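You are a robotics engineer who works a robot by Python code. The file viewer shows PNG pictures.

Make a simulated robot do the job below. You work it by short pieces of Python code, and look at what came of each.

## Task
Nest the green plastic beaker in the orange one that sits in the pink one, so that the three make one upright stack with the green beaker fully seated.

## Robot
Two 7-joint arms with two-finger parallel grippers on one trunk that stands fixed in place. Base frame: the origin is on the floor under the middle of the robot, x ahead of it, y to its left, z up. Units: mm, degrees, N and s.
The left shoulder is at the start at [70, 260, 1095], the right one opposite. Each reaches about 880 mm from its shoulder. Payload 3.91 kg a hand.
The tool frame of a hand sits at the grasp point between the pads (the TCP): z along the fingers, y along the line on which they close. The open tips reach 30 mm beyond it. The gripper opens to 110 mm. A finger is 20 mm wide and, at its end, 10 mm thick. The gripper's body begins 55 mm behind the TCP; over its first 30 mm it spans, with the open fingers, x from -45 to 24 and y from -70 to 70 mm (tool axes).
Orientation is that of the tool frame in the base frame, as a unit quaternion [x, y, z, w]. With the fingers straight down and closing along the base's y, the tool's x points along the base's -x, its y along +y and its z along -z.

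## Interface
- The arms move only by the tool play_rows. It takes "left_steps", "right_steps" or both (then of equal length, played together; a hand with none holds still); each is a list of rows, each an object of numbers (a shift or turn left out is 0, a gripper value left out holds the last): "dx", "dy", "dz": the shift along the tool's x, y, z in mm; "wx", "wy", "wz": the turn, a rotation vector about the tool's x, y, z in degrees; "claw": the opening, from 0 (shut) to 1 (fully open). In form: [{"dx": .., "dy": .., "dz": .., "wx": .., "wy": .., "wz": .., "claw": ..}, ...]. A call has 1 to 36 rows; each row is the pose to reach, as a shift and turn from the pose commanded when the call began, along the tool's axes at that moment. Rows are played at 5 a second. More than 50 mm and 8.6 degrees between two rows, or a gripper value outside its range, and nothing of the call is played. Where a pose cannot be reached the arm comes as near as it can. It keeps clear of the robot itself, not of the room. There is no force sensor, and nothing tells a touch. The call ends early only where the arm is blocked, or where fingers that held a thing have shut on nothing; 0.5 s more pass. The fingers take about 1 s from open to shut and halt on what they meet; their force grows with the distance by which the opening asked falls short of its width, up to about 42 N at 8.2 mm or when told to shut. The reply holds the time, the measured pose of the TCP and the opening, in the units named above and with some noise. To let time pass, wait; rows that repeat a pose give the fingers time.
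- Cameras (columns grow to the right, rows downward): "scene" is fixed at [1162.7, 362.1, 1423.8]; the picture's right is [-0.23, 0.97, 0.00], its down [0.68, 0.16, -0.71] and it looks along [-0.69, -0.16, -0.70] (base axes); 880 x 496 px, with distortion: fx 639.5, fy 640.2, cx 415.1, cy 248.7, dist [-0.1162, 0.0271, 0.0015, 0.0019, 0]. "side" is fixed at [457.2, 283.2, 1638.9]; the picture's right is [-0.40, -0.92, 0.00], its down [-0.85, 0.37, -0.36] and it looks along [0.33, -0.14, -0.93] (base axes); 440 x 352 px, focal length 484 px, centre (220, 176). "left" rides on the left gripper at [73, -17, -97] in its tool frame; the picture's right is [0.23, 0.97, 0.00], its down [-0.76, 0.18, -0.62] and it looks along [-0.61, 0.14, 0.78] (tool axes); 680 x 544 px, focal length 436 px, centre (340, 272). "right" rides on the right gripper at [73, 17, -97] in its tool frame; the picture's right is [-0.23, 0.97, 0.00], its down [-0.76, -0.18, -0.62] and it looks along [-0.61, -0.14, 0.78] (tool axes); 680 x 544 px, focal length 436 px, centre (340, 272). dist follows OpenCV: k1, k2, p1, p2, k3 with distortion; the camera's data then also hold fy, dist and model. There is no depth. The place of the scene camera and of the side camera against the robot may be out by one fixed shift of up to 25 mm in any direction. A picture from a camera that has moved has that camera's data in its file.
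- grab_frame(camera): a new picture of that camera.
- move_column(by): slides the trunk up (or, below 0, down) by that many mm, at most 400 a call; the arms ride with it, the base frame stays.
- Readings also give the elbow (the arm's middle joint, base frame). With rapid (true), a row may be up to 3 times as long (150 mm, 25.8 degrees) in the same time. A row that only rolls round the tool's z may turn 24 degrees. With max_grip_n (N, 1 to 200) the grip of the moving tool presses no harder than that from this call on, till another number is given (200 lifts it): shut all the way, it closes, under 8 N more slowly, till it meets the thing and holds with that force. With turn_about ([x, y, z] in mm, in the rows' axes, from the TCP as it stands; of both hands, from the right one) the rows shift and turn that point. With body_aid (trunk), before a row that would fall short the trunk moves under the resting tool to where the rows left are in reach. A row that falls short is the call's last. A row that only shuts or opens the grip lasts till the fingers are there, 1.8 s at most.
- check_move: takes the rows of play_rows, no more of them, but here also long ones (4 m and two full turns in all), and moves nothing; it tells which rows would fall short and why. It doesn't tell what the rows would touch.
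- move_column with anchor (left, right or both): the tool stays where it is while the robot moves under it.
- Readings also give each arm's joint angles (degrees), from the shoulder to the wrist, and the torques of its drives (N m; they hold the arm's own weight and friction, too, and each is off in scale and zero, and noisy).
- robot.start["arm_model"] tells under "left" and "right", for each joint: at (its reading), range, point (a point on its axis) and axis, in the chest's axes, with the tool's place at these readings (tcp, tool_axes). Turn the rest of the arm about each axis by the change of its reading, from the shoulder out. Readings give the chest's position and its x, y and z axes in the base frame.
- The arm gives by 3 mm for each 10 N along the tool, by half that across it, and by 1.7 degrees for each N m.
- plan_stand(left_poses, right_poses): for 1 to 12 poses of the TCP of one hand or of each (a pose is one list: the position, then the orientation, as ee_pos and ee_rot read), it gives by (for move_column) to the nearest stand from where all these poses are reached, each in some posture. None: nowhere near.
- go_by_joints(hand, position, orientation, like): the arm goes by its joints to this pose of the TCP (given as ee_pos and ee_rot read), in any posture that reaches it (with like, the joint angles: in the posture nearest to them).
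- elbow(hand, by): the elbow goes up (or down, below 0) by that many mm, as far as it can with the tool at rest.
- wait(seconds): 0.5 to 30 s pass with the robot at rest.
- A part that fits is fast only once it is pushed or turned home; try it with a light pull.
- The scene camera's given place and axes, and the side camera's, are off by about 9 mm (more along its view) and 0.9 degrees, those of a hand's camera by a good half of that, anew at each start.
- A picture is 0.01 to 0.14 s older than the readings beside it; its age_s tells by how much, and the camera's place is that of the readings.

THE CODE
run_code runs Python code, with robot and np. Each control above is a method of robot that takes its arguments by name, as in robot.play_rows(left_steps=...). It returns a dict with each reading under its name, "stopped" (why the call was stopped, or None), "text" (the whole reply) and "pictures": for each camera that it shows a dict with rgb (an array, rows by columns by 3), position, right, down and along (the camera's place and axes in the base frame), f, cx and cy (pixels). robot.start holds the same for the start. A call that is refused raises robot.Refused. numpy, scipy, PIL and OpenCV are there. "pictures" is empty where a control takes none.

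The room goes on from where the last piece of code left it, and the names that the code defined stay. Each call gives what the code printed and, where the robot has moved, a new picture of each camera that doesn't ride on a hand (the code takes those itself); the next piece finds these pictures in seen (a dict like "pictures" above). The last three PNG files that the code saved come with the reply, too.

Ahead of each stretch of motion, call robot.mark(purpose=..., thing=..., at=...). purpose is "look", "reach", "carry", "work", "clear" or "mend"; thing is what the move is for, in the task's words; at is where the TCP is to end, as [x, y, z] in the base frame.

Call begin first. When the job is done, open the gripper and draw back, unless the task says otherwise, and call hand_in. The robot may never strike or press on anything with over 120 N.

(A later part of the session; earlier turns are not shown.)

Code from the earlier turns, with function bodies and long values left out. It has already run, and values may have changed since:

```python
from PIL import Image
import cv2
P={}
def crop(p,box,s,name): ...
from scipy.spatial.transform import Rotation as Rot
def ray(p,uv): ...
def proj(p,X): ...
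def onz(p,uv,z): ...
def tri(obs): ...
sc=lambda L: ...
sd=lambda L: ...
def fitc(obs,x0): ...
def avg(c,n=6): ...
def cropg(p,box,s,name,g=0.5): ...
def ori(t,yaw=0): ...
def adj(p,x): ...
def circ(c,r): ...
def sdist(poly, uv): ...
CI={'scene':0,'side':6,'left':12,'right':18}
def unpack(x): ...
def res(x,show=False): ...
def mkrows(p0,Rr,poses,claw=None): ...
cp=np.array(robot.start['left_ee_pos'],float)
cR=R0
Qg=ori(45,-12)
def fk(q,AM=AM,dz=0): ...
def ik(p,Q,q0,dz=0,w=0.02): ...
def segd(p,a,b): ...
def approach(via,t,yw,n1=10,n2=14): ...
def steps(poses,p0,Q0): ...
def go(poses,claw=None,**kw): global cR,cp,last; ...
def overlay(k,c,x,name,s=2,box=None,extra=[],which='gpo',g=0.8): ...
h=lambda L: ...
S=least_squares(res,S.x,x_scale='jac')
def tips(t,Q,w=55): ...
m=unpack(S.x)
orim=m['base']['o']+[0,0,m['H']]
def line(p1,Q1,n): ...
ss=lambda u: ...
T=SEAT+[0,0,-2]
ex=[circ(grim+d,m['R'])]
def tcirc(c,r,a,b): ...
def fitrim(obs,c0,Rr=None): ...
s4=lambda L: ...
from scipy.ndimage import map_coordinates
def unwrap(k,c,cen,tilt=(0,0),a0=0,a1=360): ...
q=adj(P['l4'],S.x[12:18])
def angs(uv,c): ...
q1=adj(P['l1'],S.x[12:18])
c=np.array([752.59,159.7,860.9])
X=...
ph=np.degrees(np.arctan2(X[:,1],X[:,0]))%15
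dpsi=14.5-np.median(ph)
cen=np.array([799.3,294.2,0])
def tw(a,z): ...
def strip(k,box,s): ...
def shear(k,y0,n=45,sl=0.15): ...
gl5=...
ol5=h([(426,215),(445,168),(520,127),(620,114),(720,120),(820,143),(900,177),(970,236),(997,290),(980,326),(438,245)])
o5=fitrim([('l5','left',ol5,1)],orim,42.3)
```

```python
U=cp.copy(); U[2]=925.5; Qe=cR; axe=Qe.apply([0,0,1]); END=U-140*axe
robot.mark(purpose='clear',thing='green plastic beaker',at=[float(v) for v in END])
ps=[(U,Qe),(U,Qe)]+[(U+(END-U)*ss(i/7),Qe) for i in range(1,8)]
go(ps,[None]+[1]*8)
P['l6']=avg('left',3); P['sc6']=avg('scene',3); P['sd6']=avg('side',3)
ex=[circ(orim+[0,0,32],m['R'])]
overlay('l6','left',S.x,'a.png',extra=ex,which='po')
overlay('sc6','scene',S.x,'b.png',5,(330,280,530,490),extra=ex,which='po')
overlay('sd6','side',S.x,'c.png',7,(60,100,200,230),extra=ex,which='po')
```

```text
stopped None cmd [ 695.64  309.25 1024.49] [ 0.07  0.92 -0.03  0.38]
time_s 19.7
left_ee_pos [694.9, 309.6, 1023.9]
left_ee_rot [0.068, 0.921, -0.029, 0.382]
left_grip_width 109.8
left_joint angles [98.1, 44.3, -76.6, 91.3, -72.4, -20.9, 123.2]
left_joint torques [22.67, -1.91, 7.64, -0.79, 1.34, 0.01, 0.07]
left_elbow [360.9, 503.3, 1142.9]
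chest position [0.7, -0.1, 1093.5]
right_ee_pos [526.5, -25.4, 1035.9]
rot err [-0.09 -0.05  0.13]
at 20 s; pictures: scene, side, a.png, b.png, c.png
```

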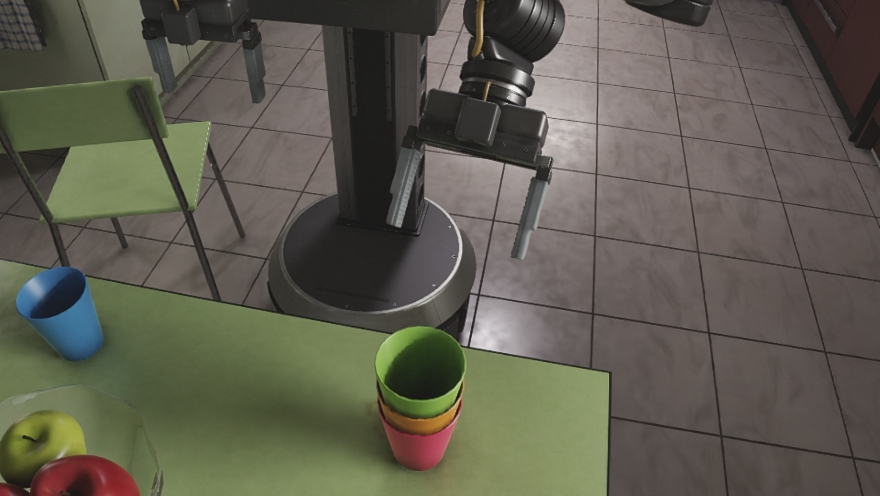

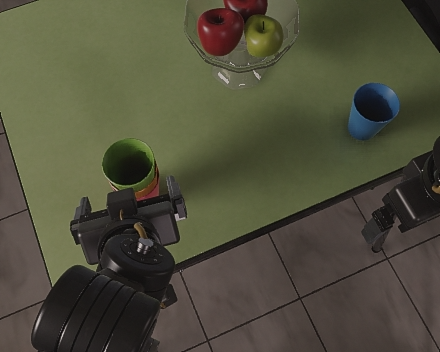

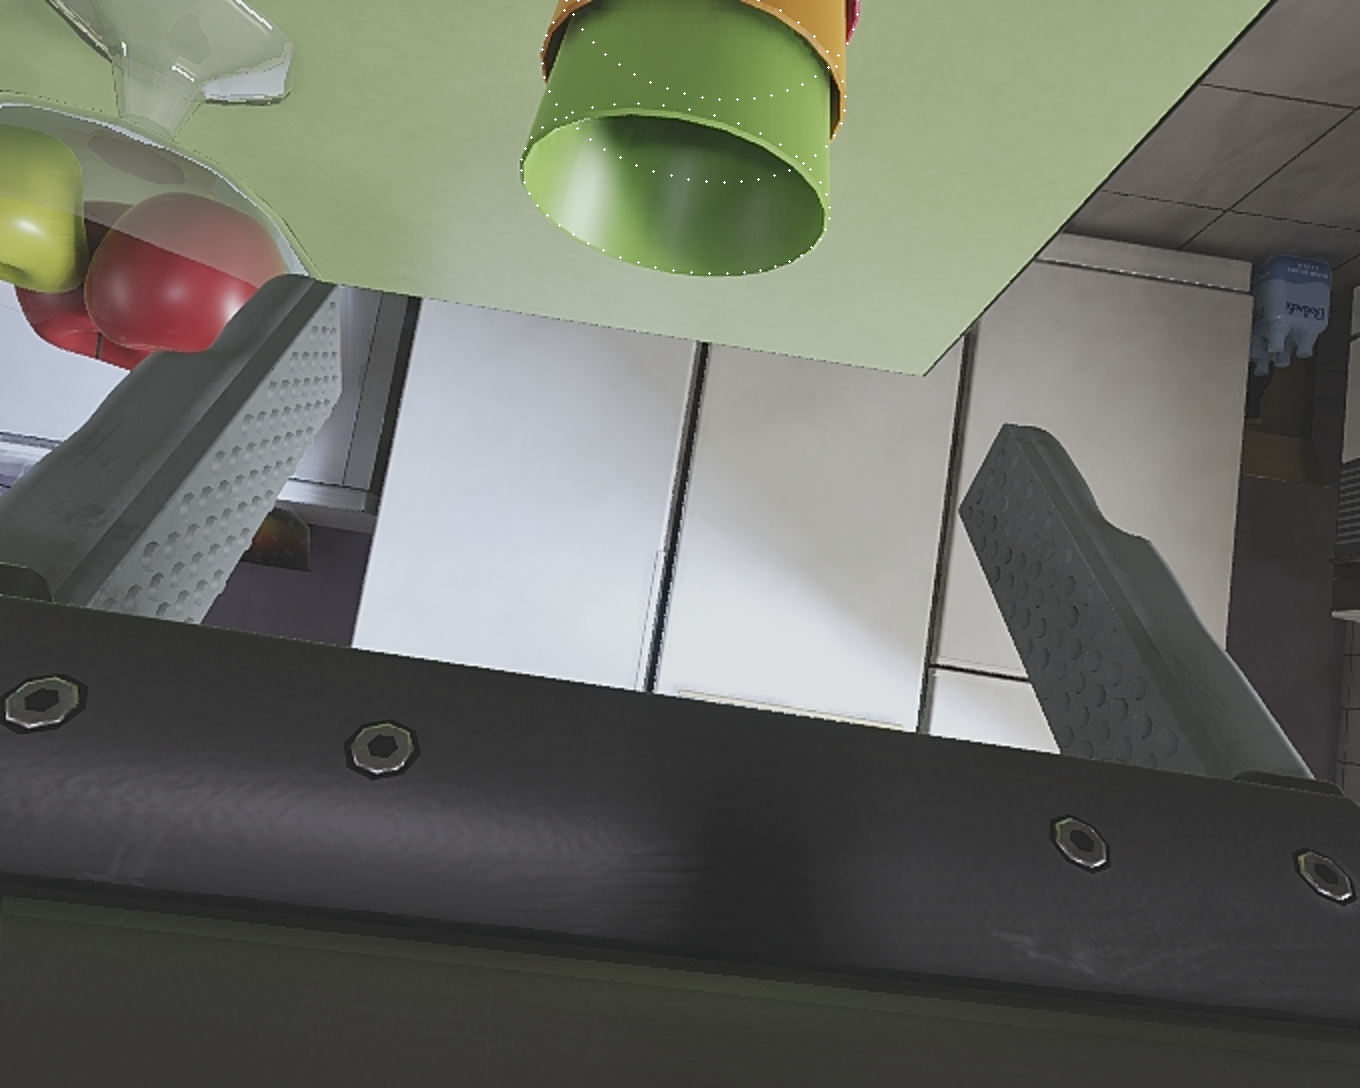

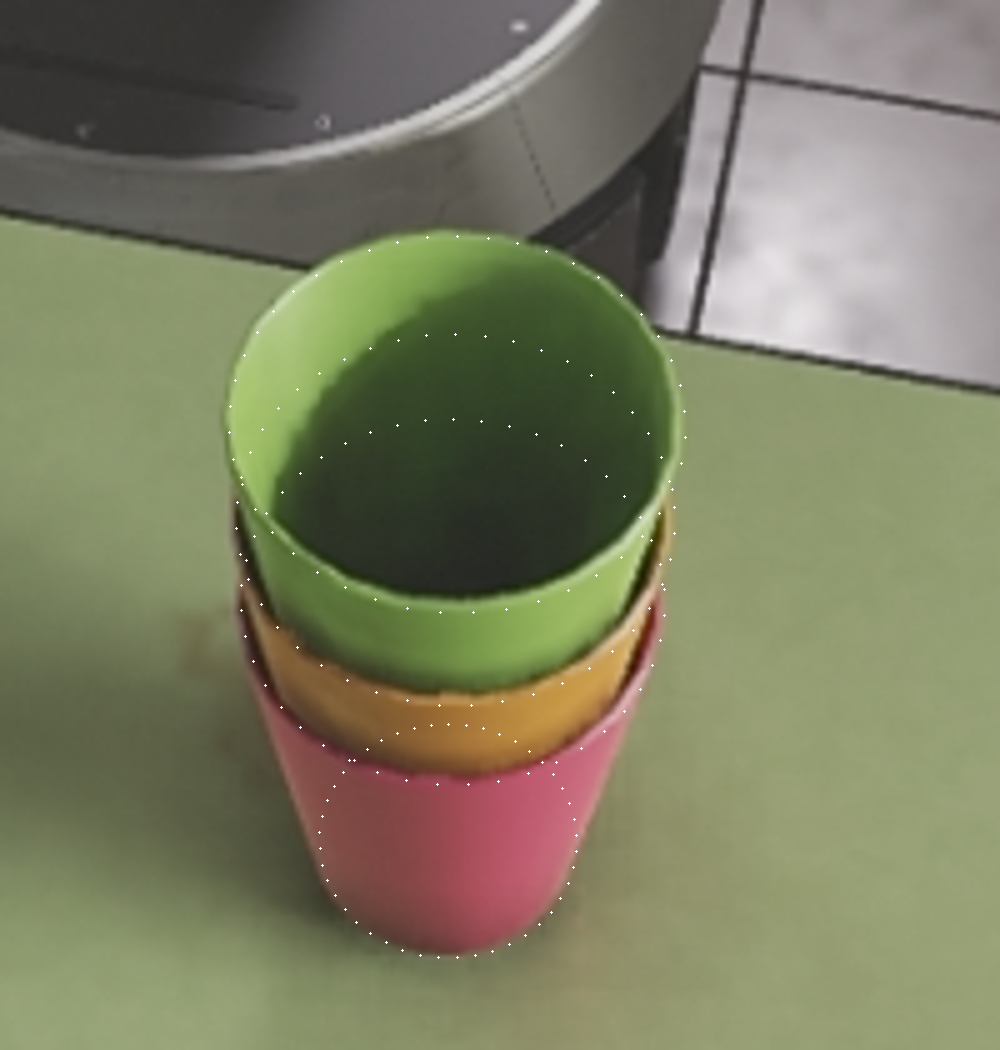

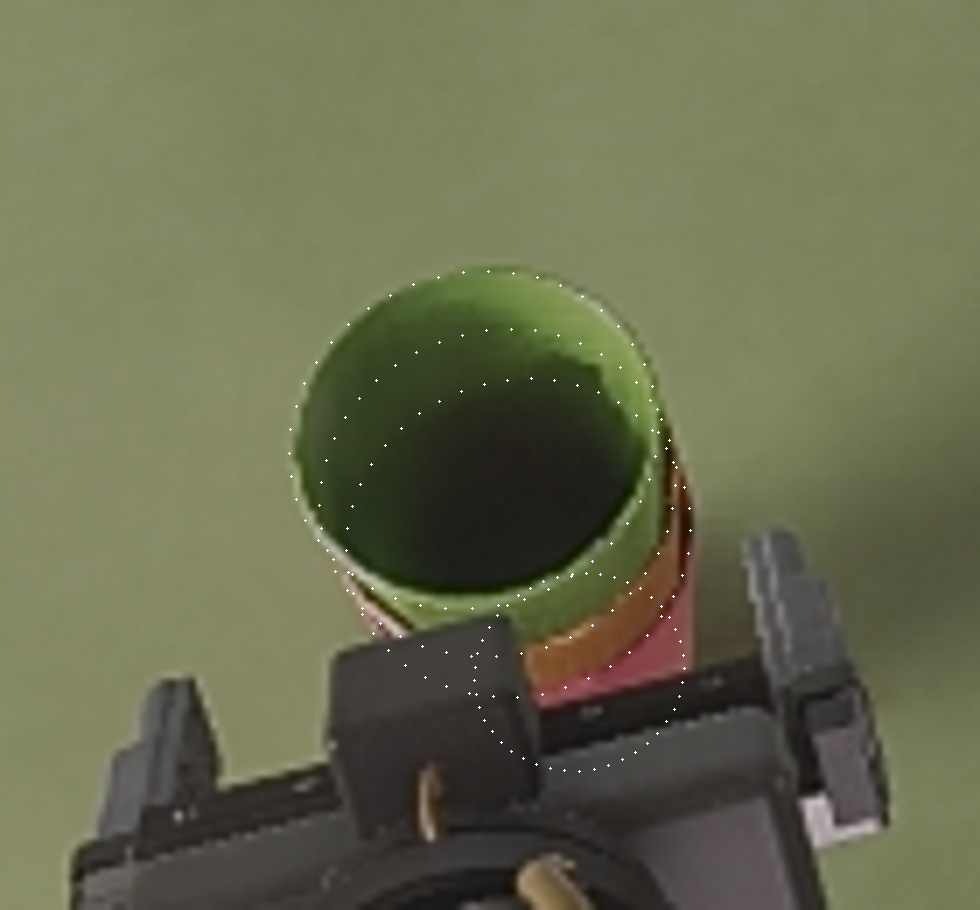

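Request:
hand_in()

```text
Handed in.
```

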